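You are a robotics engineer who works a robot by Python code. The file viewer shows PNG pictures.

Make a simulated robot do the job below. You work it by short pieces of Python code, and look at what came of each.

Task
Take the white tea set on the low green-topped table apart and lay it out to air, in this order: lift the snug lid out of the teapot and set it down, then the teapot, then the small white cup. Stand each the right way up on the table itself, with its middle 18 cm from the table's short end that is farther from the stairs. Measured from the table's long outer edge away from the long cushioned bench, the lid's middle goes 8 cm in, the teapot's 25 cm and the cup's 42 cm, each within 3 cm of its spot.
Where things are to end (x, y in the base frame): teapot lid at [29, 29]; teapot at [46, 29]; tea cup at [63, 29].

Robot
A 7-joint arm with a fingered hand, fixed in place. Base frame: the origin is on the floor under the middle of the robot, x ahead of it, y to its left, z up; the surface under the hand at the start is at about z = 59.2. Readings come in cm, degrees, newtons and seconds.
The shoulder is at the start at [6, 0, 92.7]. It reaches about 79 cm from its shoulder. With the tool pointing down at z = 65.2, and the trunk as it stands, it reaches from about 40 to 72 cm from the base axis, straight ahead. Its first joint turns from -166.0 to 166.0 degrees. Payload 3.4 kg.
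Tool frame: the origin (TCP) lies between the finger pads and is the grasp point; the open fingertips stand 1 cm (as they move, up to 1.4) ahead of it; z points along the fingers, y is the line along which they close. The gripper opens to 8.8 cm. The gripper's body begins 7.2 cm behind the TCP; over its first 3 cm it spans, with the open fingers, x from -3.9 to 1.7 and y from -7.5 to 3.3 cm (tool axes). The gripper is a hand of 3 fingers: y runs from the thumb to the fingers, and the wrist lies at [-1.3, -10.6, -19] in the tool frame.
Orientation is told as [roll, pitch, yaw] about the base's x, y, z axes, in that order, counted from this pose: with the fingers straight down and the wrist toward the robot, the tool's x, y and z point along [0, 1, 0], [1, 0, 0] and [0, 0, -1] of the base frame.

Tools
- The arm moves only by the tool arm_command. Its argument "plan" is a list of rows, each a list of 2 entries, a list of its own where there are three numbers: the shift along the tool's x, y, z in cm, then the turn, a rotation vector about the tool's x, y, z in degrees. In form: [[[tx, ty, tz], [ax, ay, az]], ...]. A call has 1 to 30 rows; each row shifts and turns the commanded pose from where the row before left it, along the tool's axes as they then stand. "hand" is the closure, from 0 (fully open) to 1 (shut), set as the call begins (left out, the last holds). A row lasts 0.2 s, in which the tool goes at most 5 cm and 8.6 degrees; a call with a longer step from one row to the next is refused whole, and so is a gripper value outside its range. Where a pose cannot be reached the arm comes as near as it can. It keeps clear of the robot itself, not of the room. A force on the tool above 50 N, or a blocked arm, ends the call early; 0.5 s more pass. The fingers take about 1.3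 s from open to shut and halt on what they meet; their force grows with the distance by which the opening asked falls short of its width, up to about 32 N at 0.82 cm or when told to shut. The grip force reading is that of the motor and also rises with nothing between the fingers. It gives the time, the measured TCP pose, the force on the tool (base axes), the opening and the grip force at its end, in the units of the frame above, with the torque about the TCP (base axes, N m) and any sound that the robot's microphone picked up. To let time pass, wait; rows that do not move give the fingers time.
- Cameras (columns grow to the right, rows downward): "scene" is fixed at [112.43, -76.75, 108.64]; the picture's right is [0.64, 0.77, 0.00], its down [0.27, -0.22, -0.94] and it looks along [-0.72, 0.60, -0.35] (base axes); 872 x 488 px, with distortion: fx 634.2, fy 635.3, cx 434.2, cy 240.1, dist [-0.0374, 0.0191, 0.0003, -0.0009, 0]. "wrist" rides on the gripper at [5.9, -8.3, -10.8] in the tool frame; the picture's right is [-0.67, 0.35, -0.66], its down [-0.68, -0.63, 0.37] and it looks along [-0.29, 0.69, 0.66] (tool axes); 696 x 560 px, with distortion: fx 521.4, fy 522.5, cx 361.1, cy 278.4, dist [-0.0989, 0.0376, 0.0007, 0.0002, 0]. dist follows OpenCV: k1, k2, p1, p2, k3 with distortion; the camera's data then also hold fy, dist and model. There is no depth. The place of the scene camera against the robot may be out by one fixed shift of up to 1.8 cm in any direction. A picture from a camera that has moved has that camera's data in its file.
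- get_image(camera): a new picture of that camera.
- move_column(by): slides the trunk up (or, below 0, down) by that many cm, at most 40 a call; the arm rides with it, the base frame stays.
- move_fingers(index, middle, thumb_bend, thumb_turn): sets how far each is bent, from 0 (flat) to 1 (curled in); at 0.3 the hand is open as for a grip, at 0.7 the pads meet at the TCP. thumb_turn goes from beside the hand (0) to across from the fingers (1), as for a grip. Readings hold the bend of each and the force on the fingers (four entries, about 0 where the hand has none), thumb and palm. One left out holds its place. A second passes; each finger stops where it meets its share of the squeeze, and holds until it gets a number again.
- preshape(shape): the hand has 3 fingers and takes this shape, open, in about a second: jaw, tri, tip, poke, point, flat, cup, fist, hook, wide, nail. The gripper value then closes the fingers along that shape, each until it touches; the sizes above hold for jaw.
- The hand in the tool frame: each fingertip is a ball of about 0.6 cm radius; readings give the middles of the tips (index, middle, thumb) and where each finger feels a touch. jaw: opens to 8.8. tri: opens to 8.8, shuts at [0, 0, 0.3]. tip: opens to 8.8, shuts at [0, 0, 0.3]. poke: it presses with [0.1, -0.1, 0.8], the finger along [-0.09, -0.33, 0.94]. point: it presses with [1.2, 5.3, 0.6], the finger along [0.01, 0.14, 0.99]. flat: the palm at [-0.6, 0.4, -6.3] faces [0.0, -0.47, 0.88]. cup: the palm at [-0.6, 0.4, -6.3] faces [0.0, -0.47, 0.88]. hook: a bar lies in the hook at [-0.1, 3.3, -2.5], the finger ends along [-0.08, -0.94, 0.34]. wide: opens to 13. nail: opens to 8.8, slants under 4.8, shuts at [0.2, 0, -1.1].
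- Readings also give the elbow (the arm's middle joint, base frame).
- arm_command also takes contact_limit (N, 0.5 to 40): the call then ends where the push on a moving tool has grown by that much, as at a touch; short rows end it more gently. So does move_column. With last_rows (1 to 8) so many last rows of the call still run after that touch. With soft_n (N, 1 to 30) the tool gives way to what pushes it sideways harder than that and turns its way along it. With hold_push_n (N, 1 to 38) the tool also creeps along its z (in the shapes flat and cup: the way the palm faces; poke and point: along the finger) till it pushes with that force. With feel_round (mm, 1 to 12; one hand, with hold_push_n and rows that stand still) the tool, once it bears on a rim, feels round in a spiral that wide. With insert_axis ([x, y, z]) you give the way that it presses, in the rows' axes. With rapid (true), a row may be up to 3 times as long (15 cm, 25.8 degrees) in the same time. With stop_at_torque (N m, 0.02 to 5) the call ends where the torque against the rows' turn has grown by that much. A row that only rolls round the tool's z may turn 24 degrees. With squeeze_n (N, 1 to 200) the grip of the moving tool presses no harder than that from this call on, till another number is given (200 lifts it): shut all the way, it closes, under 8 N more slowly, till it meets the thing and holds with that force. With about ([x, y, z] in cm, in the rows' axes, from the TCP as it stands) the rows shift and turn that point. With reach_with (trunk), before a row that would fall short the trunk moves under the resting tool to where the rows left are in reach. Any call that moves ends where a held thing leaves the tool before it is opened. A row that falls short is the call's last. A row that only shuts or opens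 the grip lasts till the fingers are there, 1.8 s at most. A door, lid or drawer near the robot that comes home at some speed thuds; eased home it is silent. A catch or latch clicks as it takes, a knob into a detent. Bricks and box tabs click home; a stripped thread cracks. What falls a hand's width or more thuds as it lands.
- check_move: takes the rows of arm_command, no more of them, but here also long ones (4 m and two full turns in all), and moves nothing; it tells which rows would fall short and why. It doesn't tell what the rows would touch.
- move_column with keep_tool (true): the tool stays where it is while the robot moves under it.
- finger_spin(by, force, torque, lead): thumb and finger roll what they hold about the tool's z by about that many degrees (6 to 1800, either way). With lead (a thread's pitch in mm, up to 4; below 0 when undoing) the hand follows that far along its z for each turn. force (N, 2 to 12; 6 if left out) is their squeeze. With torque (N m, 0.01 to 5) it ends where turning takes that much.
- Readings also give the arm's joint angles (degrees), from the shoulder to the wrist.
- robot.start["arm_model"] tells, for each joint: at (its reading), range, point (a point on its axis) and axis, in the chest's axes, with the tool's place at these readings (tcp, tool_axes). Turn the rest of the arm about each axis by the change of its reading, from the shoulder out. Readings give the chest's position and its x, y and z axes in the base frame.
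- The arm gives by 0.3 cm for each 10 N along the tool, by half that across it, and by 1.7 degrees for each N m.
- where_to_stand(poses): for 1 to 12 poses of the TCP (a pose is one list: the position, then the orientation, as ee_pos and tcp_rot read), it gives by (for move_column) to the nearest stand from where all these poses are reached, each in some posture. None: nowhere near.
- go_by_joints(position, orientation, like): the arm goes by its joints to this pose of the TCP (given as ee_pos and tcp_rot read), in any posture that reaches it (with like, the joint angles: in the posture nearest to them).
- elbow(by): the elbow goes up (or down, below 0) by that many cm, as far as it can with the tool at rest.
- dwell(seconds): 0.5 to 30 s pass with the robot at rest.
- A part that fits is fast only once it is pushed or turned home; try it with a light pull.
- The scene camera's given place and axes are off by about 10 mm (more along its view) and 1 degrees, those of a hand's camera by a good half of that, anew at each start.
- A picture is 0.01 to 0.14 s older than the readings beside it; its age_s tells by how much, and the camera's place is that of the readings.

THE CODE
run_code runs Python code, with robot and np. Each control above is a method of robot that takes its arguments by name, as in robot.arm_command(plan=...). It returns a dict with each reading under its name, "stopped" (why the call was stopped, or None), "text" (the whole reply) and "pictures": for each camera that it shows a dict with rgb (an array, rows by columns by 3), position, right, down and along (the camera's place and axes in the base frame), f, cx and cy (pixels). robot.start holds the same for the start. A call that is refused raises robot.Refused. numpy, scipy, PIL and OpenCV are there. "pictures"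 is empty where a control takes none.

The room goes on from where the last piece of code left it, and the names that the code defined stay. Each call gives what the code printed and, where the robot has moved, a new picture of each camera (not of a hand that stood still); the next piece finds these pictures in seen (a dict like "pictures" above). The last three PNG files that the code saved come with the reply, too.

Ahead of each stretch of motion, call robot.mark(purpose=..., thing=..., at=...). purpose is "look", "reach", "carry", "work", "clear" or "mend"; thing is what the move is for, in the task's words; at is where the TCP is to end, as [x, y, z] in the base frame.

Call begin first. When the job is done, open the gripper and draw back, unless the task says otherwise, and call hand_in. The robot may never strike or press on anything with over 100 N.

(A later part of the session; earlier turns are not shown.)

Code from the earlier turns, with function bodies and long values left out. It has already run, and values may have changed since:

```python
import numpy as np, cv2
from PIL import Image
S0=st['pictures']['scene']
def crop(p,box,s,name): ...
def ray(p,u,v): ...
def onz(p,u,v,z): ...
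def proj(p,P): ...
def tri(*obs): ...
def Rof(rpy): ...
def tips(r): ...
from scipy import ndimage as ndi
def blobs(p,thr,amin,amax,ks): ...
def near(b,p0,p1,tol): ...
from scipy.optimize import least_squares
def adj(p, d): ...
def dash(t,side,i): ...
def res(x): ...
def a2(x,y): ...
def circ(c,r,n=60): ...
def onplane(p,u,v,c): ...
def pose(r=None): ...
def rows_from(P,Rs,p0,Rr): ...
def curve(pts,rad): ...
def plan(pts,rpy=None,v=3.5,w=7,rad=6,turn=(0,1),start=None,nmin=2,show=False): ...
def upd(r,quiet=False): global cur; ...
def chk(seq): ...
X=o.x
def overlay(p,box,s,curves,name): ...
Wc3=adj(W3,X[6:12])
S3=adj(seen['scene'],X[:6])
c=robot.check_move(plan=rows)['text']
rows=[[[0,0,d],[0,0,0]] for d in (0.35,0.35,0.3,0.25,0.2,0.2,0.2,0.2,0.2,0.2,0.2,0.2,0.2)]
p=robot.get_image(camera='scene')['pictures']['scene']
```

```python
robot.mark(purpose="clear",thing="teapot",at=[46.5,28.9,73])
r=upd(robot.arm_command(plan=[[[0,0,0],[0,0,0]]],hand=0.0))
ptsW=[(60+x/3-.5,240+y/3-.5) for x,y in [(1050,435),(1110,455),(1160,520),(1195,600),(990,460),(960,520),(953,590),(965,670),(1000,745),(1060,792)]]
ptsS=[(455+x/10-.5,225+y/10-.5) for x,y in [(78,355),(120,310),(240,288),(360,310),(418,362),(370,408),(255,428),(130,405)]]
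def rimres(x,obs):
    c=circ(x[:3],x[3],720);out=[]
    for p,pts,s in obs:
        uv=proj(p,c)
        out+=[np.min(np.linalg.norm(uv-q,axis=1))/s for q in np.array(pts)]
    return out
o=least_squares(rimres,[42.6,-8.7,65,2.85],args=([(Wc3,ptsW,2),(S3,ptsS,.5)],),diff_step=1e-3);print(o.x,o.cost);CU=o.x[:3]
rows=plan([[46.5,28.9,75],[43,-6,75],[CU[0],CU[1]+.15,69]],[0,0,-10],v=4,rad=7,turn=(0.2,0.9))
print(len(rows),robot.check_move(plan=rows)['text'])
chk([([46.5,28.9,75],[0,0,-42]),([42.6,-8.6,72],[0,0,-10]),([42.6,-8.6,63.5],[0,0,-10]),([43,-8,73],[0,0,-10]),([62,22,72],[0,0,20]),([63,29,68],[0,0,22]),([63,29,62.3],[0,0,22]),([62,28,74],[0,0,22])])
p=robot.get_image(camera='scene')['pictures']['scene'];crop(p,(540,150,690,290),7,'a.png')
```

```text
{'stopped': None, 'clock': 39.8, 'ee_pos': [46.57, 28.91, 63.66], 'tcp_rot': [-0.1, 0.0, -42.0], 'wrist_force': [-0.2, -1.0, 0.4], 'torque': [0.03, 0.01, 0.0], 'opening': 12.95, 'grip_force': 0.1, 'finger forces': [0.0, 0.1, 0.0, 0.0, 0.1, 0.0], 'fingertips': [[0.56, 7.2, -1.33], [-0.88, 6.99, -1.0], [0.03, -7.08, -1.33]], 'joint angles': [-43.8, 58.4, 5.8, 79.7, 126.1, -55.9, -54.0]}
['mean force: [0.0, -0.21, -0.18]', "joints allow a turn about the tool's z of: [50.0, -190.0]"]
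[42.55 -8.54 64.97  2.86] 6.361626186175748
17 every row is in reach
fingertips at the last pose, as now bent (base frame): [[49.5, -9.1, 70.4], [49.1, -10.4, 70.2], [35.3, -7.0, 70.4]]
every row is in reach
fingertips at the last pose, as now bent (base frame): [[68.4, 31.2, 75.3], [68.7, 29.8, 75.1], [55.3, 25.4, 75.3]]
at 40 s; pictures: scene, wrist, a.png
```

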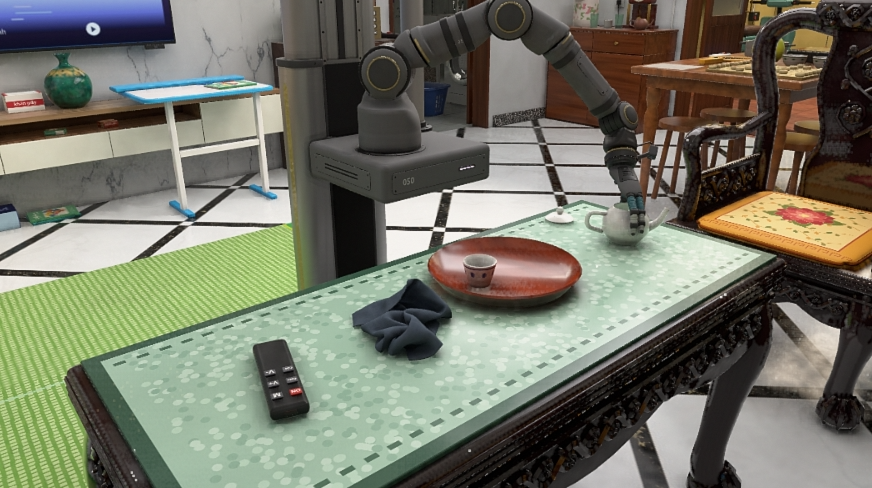

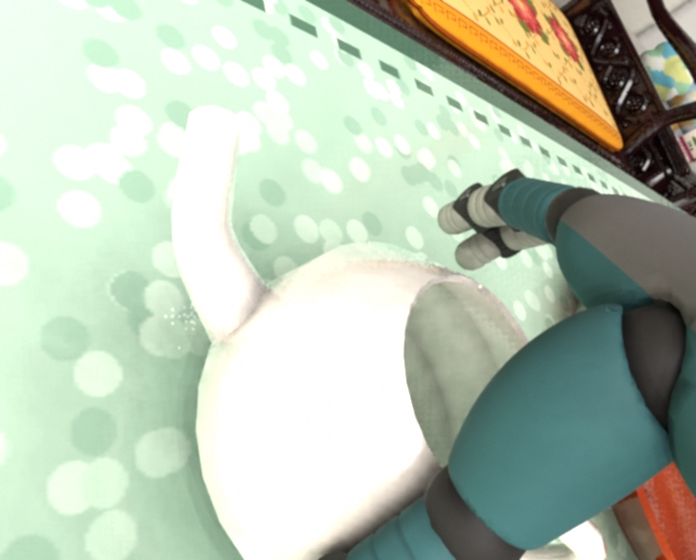

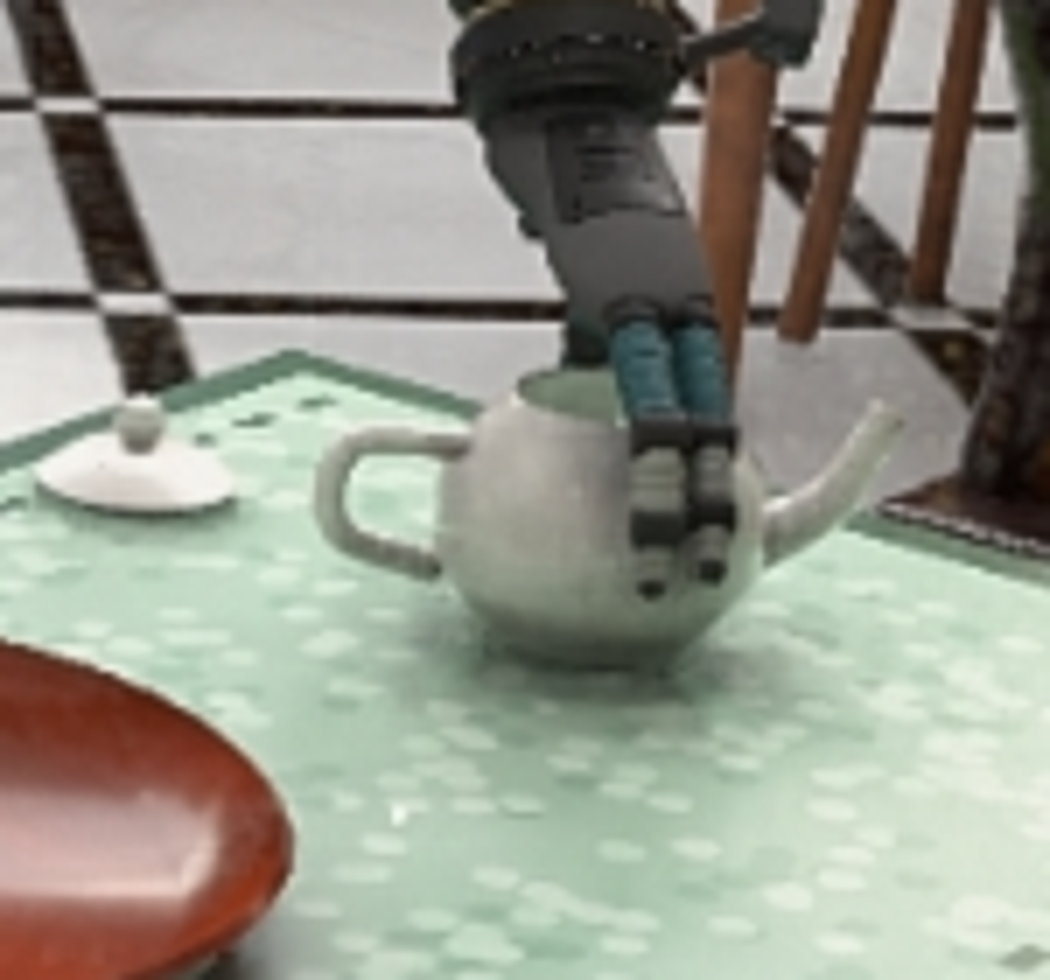

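```python
robot.mark(purpose="reach",thing="tea cup",at=[42.6,-8.4,63.7])
rows=plan([[46.5,28.9,76],[43,-6.5,76],[CU[0]+.03,CU[1]+.15,69]],[0,0,-10],v=4,rad=6,turn=(0.2,0.9))
r=upd(robot.arm_command(plan=rows))
Wc4=adj(robot.get_image(camera='wrist')['pictures']['wrist'],X[6:12]);S4=adj(robot.get_image(camera='scene')['pictures']['scene'],X[:6])
cs=[circ(CU,2.86),circ(CU-[0,0,4.4],1.75)]
overlay(Wc4,(100,260,480,560),3,cs,'b.png');overlay(S4,(420,170,690,310),5,cs+[circ([46,29,59.7],2.7),circ([46,29,67.3],2.9),circ([29,29,60.3],3.2)],'a.png')
```

```text
{'stopped': None, 'clock': 44.0, 'ee_pos': [42.45, -8.31, 69.17], 'tcp_rot': [0.0, -0.1, -10.4], 'wrist_force': [0.0, 0.3, -0.1], 'torque': [0.03, 0.02, -0.02], 'opening': 12.92, 'grip_force': 0.2, 'finger forces': [0.0, 0.0, 0.2, 0.0, 0.1, 0.0], 'fingertips': [[0.5, 7.09, -1.22], [-0.92, 7.02, -1.06], [0.03, -7.08, -1.33]], 'joint angles': [36.0, 22.0, 19.5, 138.1, 4.3, -15.7, -14.4]}
["joints allow a turn about the tool's z of: [350.0, -220.0]"]
at 44 s; pictures: scene, wrist, b.png, a.png
```

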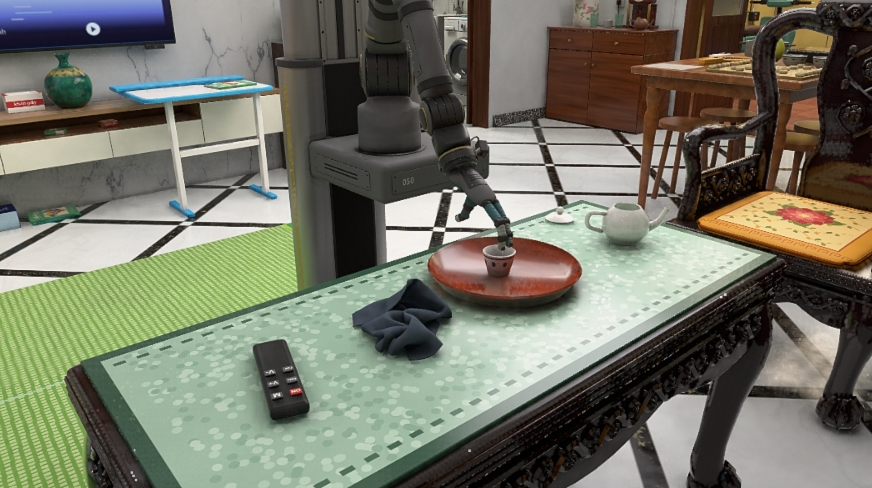

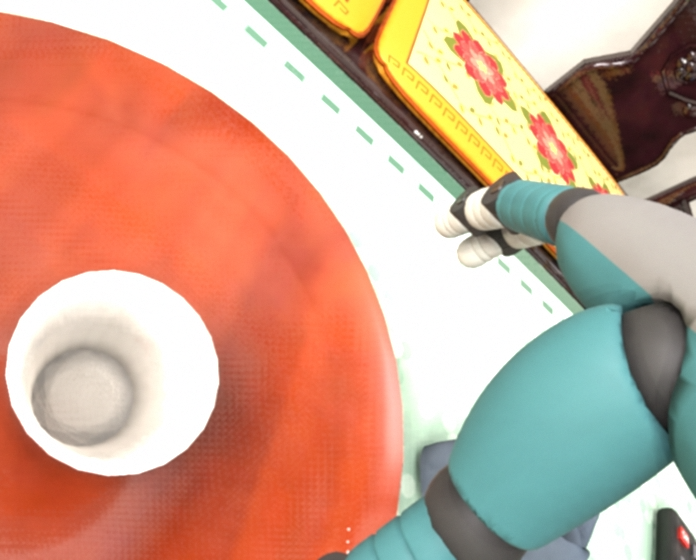

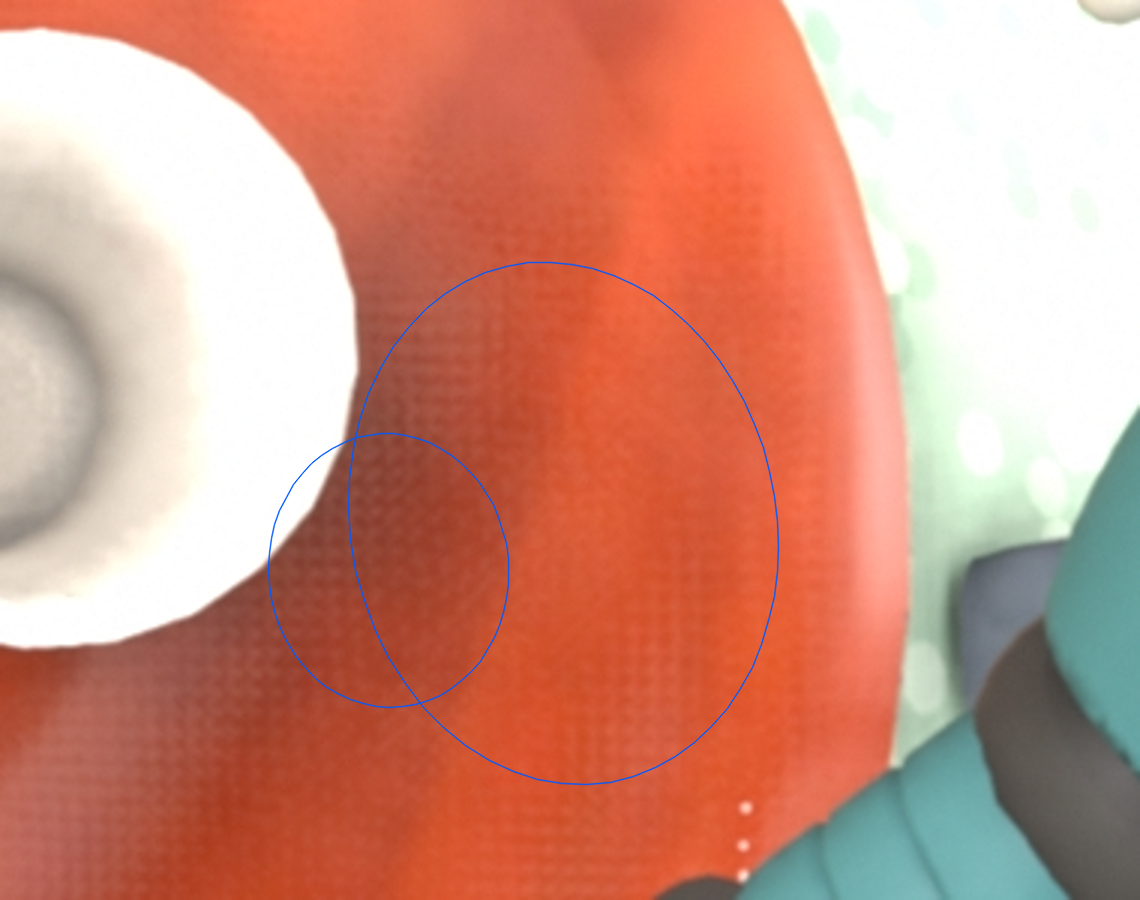

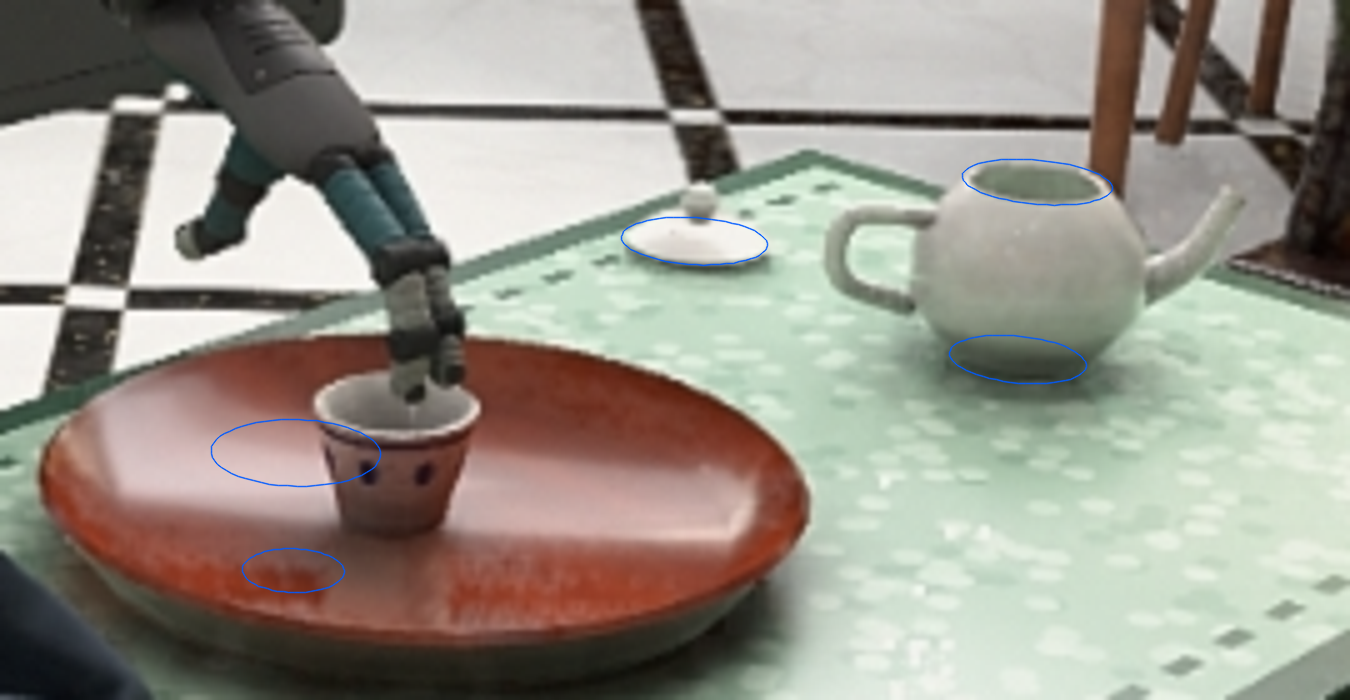

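```python
print(r['text'])
def cupfit():
    Wc=adj(robot.get_image(camera='wrist')['pictures']['wrist'],X[6:12]);Sc=adj(robot.get_image(camera='scene')['pictures']['scene'],X[:6])
    im=Wc['rgb'].astype(int);m=(im[...,2]>170)
    L,n=ndi.label(m);mm=ndi.binary_fill_holes(L==L[330,170]).astype(np.uint8)
    c=max(cv2.findContours(mm,cv2.RETR_EXTERNAL,cv2.CHAIN_APPROX_NONE)[0],key=len)[:,0]
    return Wc,Sc,c
Wc4,S4,c=cupfit();print(c.mean(0),c.min(0),c.max(0))
ptsS=[(420+x/5-.5,170+y/5-.5) for x,y in [(313,405),(340,382),(481,409),(455,432),(398,440),(345,430)]]
o=least_squares(rimres,[41.5,-2.5,65,2.85],args=([(Wc4,c[::25],2),(S4,ptsS,.5)],),diff_step=1e-3);print(o.x,o.cost);CU2=o.x[:3]
cs=[circ(CU2,o.x[3]),circ(CU2-[0,0,4.4],1.75)]
overlay(Wc4,(0,240,380,540),3,cs,'b.png');overlay(S4,(420,220,600,310),7,cs,'a.png')
d=np.abs(S4['rgb'].astype(int)-S0['rgb']).sum(2);Image.fromarray(np.clip(d*2,0,255).astype(np.uint8)).save('c.png')
```

```text
clock: 44.0
ee_pos: [42.45, -8.31, 69.17]
tcp_rot: [0.0, -0.1, -10.4]
wrist_force: [0.0, 0.3, -0.1]
torque: [0.03, 0.02, -0.02]
opening: 12.92
grip_force: 0.2
shape: wide
bend: [0.13, 0.15, 0.0, 1.0]
finger forces: [0.0, 0.0, 0.2, 0.0, 0.1, 0.0]
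fingertips: [[0.5, 7.09, -1.22], [-0.92, 7.02, -1.06], [0.03, -7.08, -1.33]]
joint angles: [36.0, 22.0, 19.5, 138.1, 4.3, -15.7, -14.4]
elbow: [17.11, -6.57, 115.66]
joints allow a turn about the tool's z of: [350.0, -220.0]
trunk travel left (down, up): [-40.0, 19.0]
chest position: [0.06, 0.03, 92.72]
chest axes: [[1.0, 0.0, -0.0003], [0.0, 1.0, -0.0003], [0.0003, 0.0003, 1.0]]
[111.82 372.59] [  5 269] [218 475]
[41.67 -2.72 64.83  2.95] 2.0275691247557206
at 44 s; pictures: b.png, a.png, c.png
```

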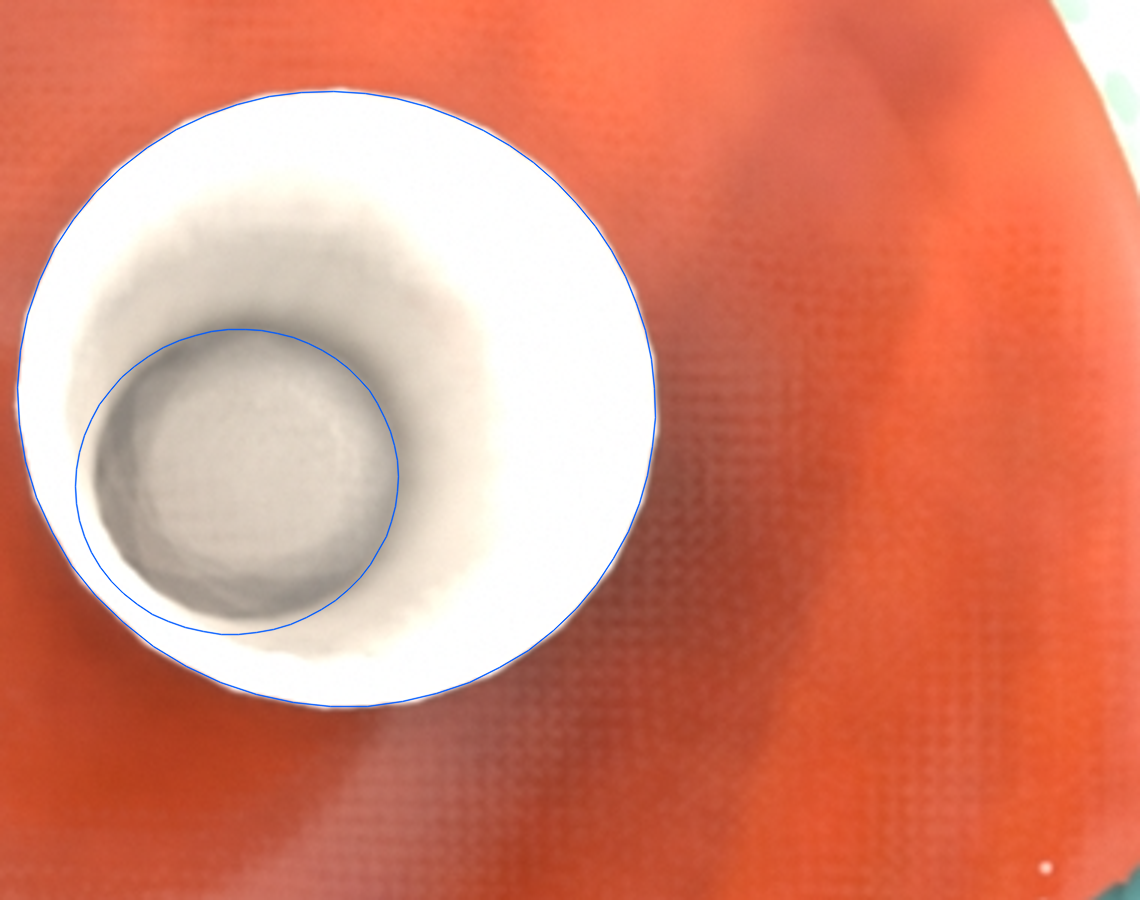

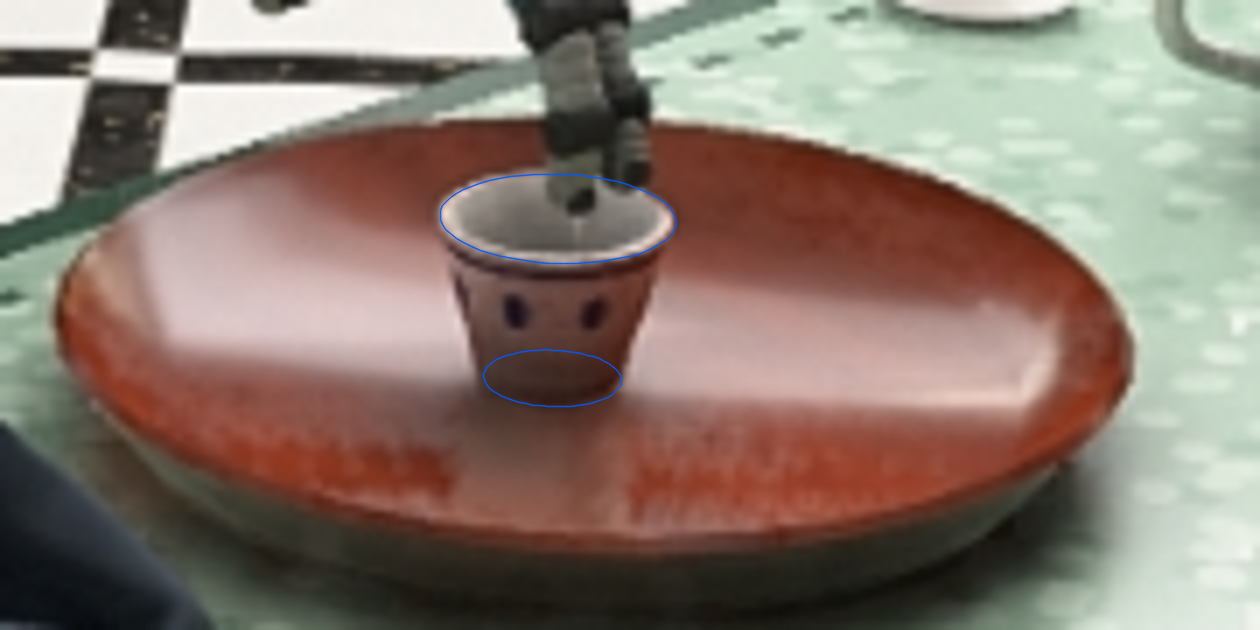

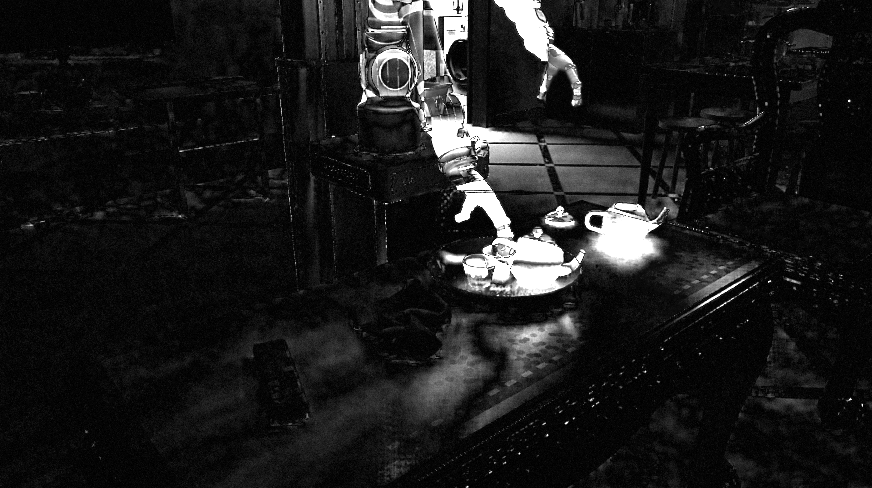

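```python
robot.mark(purpose="reach",thing="tea cup",at=[41.7,-2.55,64.1])
rows=plan([[41.7,-2.55,69],[41.7,-2.55,64.1]],[0,0,-5],v=1.8,rad=2.5,turn=(0,0.6))
c=robot.check_move(plan=rows)['text'];print(len(rows),c)
if c.startswith('every'):
    r=upd(robot.arm_command(plan=rows,hand=0.27))
    Wc5=adj(robot.get_image(camera='wrist')['pictures']['wrist'],X[6:12]);S5=adj(robot.get_image(camera='scene')['pictures']['scene'],X[:6])
    overlay(Wc5,(200,240,580,540),3,cs,'b.png');overlay(S5,(420,200,600,310),7,cs,'a.png')
```

```text
8 every row is in reach
fingertips at the last pose, as now bent (base frame): [[48.7, -2.6, 65.1], [48.6, -4.0, 65.0], [34.5, -1.9, 65.3]]
{'stopped': None, 'clock': 46.3, 'ee_pos': [41.65, -2.57, 64.1], 'tcp_rot': [0.1, 0.2, -4.7], 'wrist_force': [0.2, -0.7, 0.0], 'torque': [-0.02, -0.01, 0.01], 'opening': 9.63, 'grip_force': 0.1, 'finger forces': [0.0, 0.1, 0.0, 0.1, 0.1, 0.0], 'fingertips': [[0.44, 5.29, -0.02], [-0.92, 5.29, 0.13], [0.11, -5.36, -0.03]], 'joint angles': [27.1, 33.3, 19.1, 138.6, 9.7, -27.5, -19.8]}
["joints allow a turn about the tool's z of: [340.0, -220.0]"]
at 46 s; pictures: scene, wrist, b.png, a.png
```

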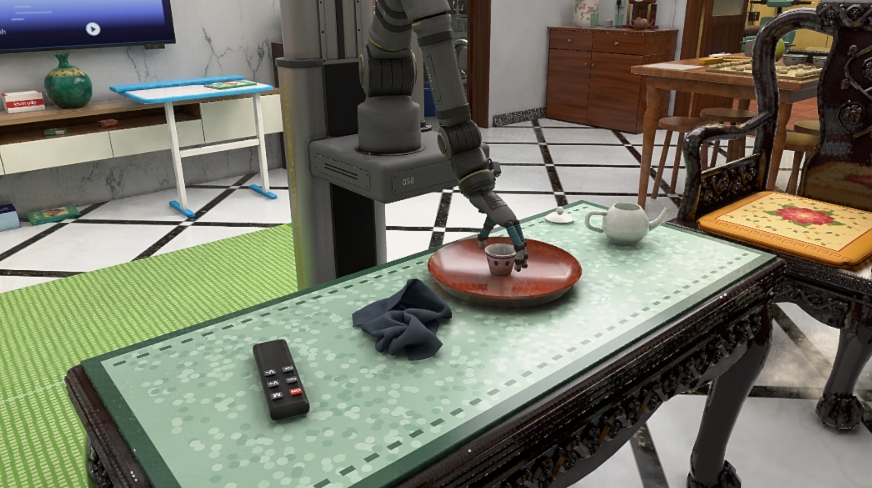

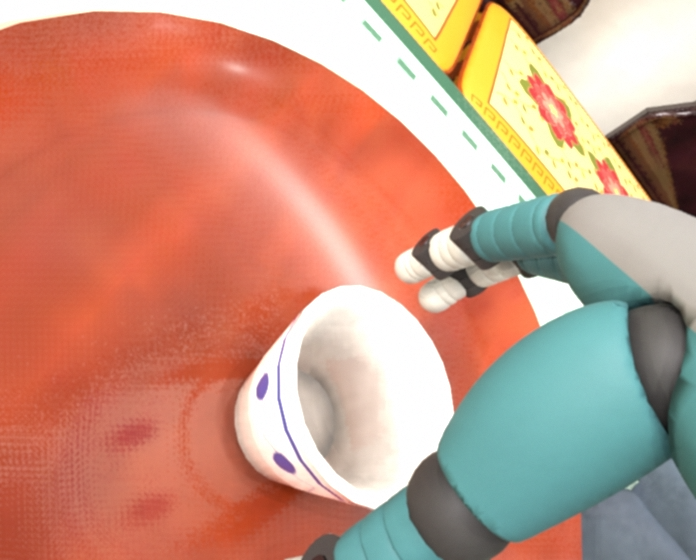

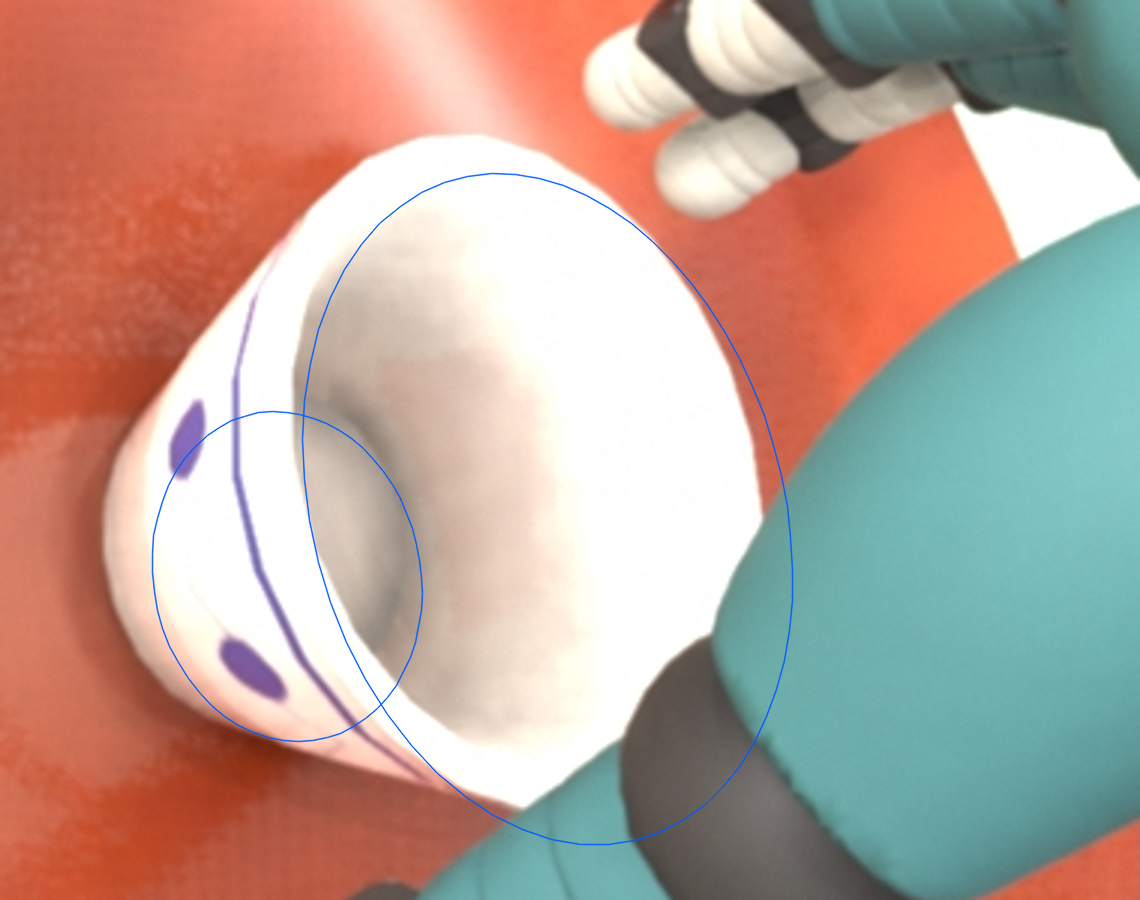

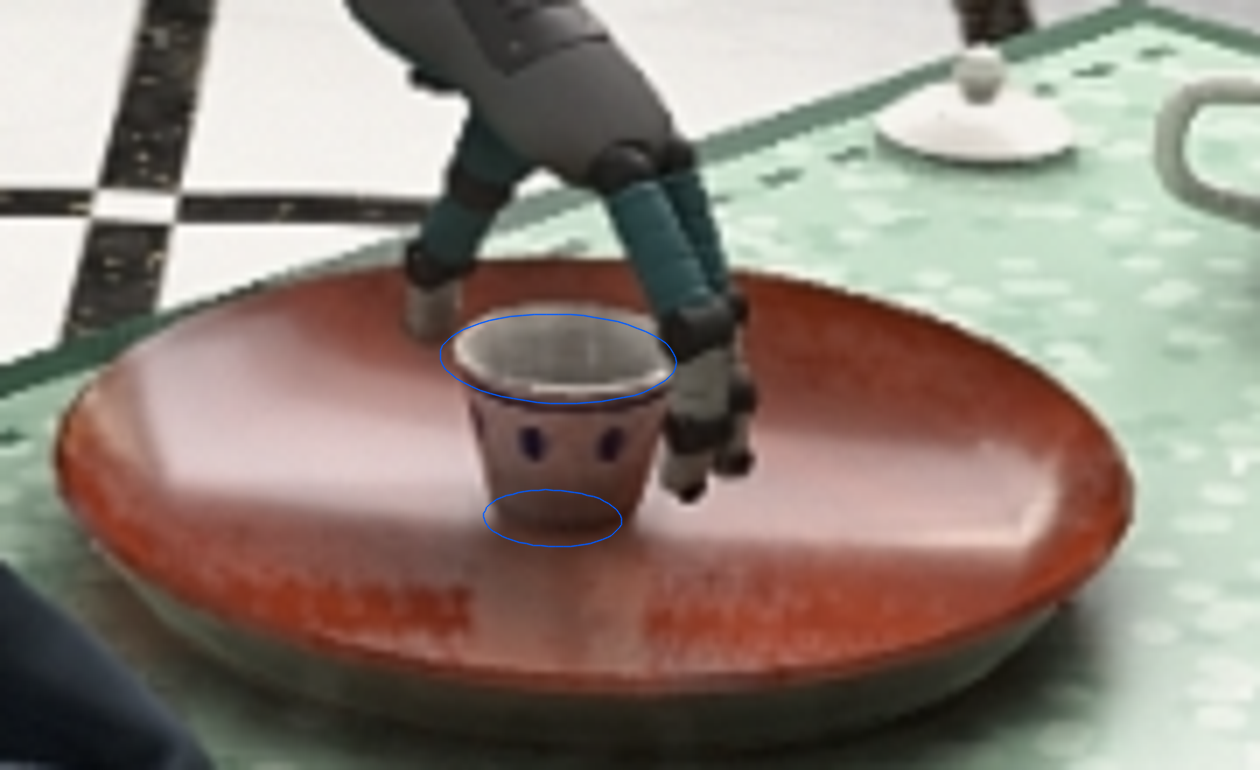

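```python
ptsW=[(200+x/3-.5,240+y/3-.5) for x,y in [(450,134),(365,158),(550,158),(625,215),(695,295),(735,380),(760,490),(520,805),(305,215)]]
ptsS=[(420+x/7-.5,200+y/7-.5) for x,y in [(453,345),(490,315),(570,302),(640,315),(570,392),(490,378),(645,383)]]
o=least_squares(lambda x:rimres(np.r_[x,2.95],[(Wc5,ptsW,2),(S5,ptsS,.5)]),[41.6,-2.1,64.85],diff_step=1e-3);print(o.x,o.cost);CU3=o.x
Sb=robot.get_image(camera='wrist')['pictures']['wrist'];print(np.abs(cv2.GaussianBlur(Sb['rgb'],(5,5),0).astype(int)-cv2.GaussianBlur(Wc5['rgb'],(5,5),0))[280:520,230:460].max())
p,R=pose();print(R.T@(CU3-p))
```

```text
[41.63 -2.13 64.95] 1.9247352393609611
12
[ 0.44 -0.06 -0.85]
at 46 s; pictures: none, as the robot has not moved
```

```python
robot.mark(purpose="reach",thing="tea cup",at=[41.65,-1.95,64.1])
r=upd(robot.arm_command(plan=[[[0.35,-0.03,0],[0,0,0]],[[0.27,-0.03,0],[0,0,0]]],hand=0.42))
r=upd(robot.arm_command(plan=[[[0,0,0],[0,0,0]]],hand=1.0,squeeze_n=9))
p=robot.get_image(camera='scene')['pictures']['scene'];crop(p,(440,190,580,300),8,'a.png')
```

```text
{'stopped': None, 'clock': 47.3, 'ee_pos': [41.54, -1.96, 64.18], 'tcp_rot': [0.1, 0.2, -4.7], 'wrist_force': [-0.3, -0.1, -0.2], 'torque': [0.02, -0.01, 0.0], 'opening': 8.07, 'grip_force': 0.0, 'finger forces': [0.0, 0.0, 0.0, 0.1, 0.1, 0.1], 'fingertips': [[0.47, 4.61, 0.3], [-0.9, 4.4, 0.39], [-0.01, -4.56, 0.28]], 'joint angles': [25.7, 33.3, 19.1, 138.9, 11.3, -28.0, -20.0]}
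["joints allow a turn about the tool's z of: [340.0, -230.0]"]
{'stopped': None, 'clock': 49.7, 'ee_pos': [41.56, -1.92, 64.13], 'tcp_rot': [0.1, 0.2, -4.7], 'wrist_force': [0.2, 0.7, -0.4], 'torque': [-0.01, 0.02, 0.02], 'opening': 4.03, 'grip_force': 8.8, 'finger forces': [5.0, 3.9, 0.1, 0.0, 9.2, 0.0], 'fingertips': [[0.65, 2.38, 0.39], [-1.01, 2.44, 0.44], [-0.02, -3.1, 0.37]], 'joint angles': [25.6, 33.4, 19.1, 138.8, 11.3, -28.0, -20.0]}
['mean force: [-0.03, 0.02, -0.06]', 'touch: [[0.36, 2.17, 0.33], [-0.88, 1.99, 0.34], [-0.07, -2.84, -0.08]]', "joints allow a turn about the tool's z of: [340.0, -230.0]"]
at 50 s; pictures: scene, wrist, a.png
```

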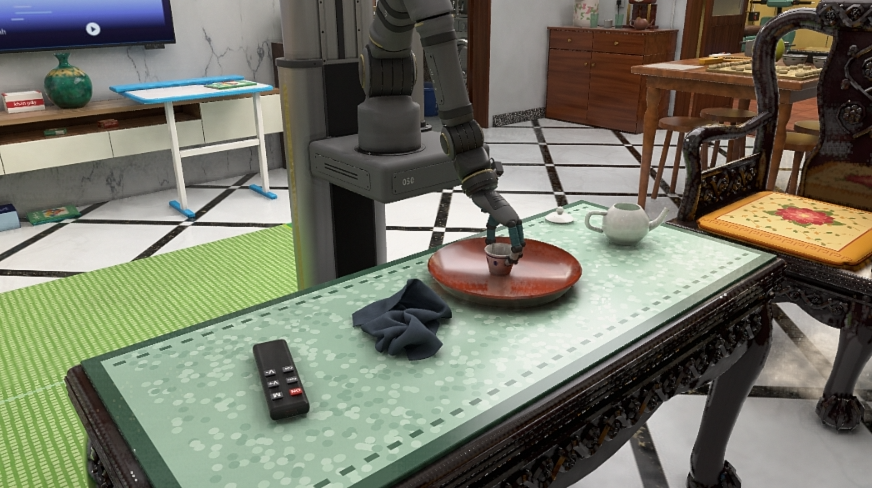

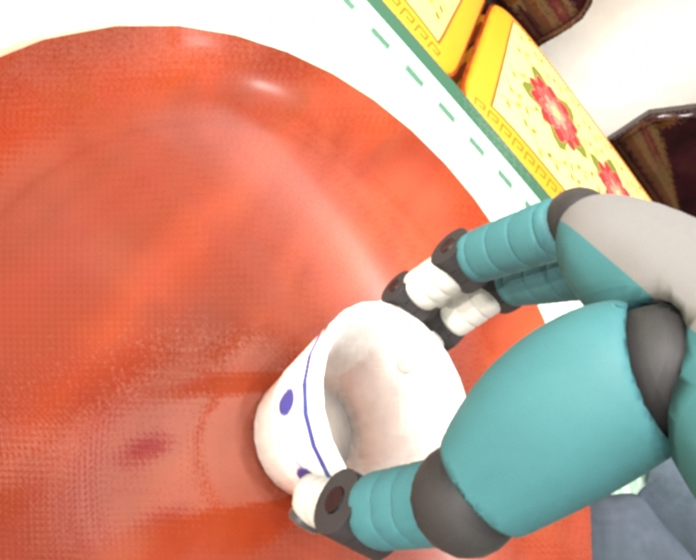

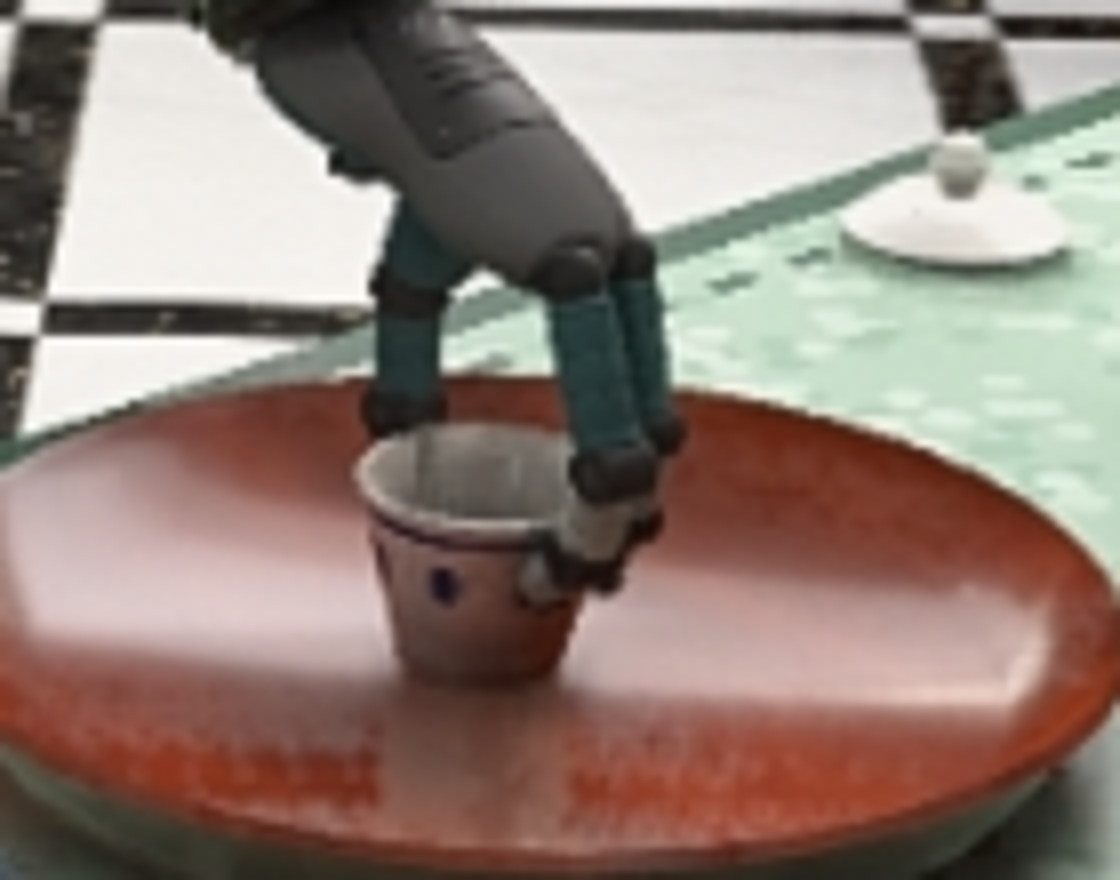

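```python
robot.mark(purpose="carry",thing="tea cup",at=[63.25,29.3,63.2])
rows=plan([[41.7,-1.8,72.5],[62.8,27.5,71.5],[63.25,29.3,64.8]],[0,0,22],v=3.2,rad=6,turn=(0.15,0.85))
c=robot.check_move(plan=rows)['text'];print(len(rows),c)
if c.startswith('every'):
    r=upd(robot.arm_command(plan=rows))
    p=robot.get_image(camera='scene')['pictures']['scene'];crop(p,(620,170,760,290),8,'a.png')
```

```text
20 every row is in reach
fingertips at the last pose, as now bent (base frame): [[65.4, 30.7, 64.1], [66.0, 29.2, 64.2], [60.5, 28.1, 64.2]]
{'stopped': None, 'clock': 54.2, 'ee_pos': [63.26, 29.42, 64.45], 'tcp_rot': [-0.1, 0.0, 21.8], 'wrist_force': [-0.2, 0.2, -0.7], 'torque': [-0.03, -0.05, 0.0], 'opening': 4.03, 'grip_force': 9.2, 'finger forces': [6.4, 4.5, 0.1, 0.0, 9.3, 0.1], 'fingertips': [[0.44, 2.35, 0.32], [-0.93, 2.3, 0.29], [0.1, -3.18, 0.34]], 'joint angles': [-41.0, 75.4, -31.0, 51.4, 46.9, 24.2, -17.6]}
['touch: [[0.32, 2.04, 0.31], [-0.79, 2.0, 0.23], [0.01, -2.76, -0.04]]', "joints allow a turn about the tool's z of: [40.0, -30.0]"]
at 54 s; pictures: scene, wrist, a.png
```

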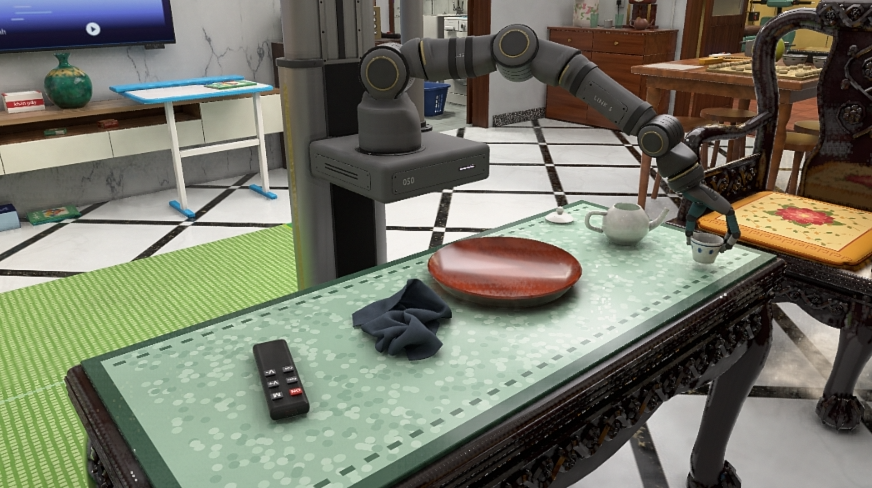

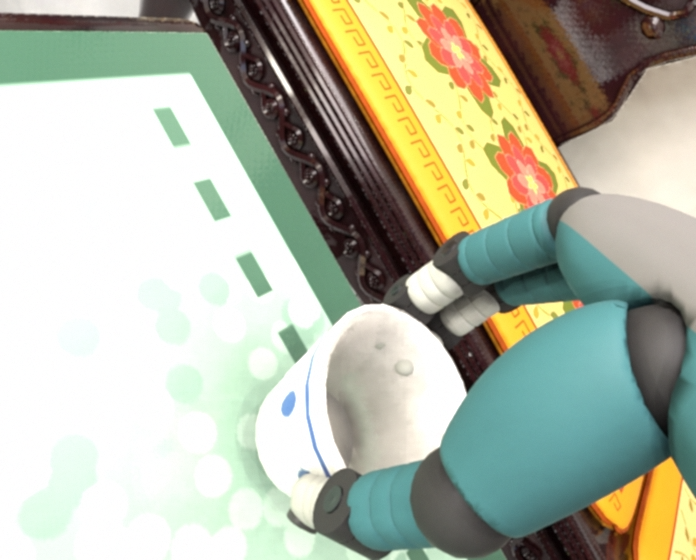

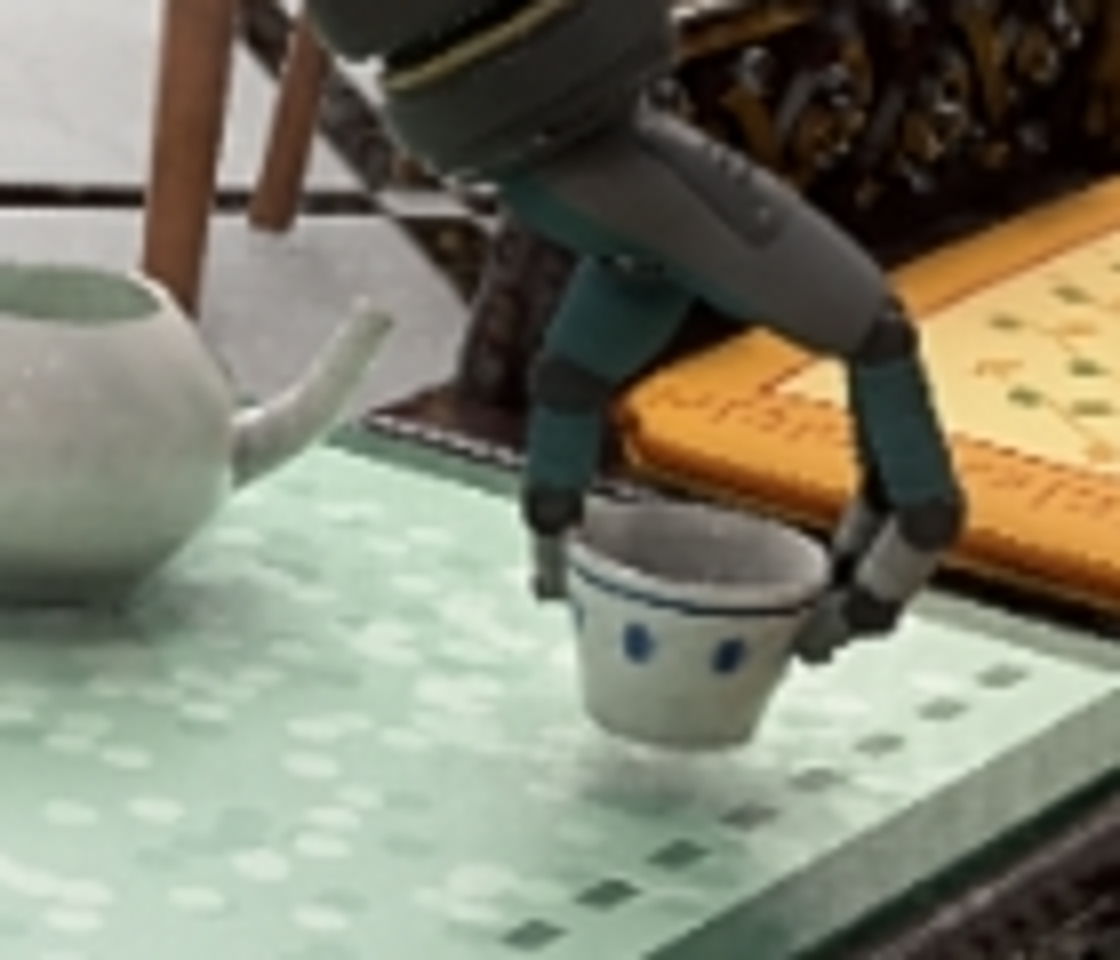

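```python
robot.mark(purpose="carry",thing="tea cup",at=[63.25,29.3,63.2])
rows=[[[0,0,d],[0,0,0]] for d in (0.3,0.3,0.2,0.2,0.2,0.2,0.2,0.2,0.2,0.2,0.2)]
r=upd(robot.arm_command(plan=rows,contact_limit=2.5))
p=robot.get_image(camera='scene')['pictures']['scene'];crop(p,(620,170,760,290),8,'a.png')
```

```text
{'stopped': "stopped in row 9: the force on the tool changed by as much as was asked; the commanded pose now lies on the row's line, as far along as the tool got", 'clock': 56.5, 'ee_pos': [63.34, 29.32, 63.18], 'tcp_rot': [-0.1, -0.1, 21.8], 'wrist_force': [0.1, 0.2, 0.4], 'torque': [-0.01, -0.01, -0.02], 'opening': 4.08, 'grip_force': 9.1, 'finger forces': [6.1, 4.4, 0.0, 0.0, 9.2, 0.0], 'fingertips': [[0.53, 2.37, 0.34], [-0.93, 2.3, 0.29], [-0.01, -3.23, 0.31]], 'joint angles': [-40.4, 77.3, -30.2, 50.4, 46.9, 23.0, -17.7]}
['touch: [[0.28, 1.92, 0.19], [-0.78, 1.98, 0.19], [-0.12, -2.86, -0.27]]', "joints allow a turn about the tool's z of: [40.0, -30.0]", "stopped in row 9: the force on the tool changed by as much as was asked; the commanded pose now lies on the row's line, as far along as the tool got"]
at 56 s; pictures: scene, wrist, a.png
```

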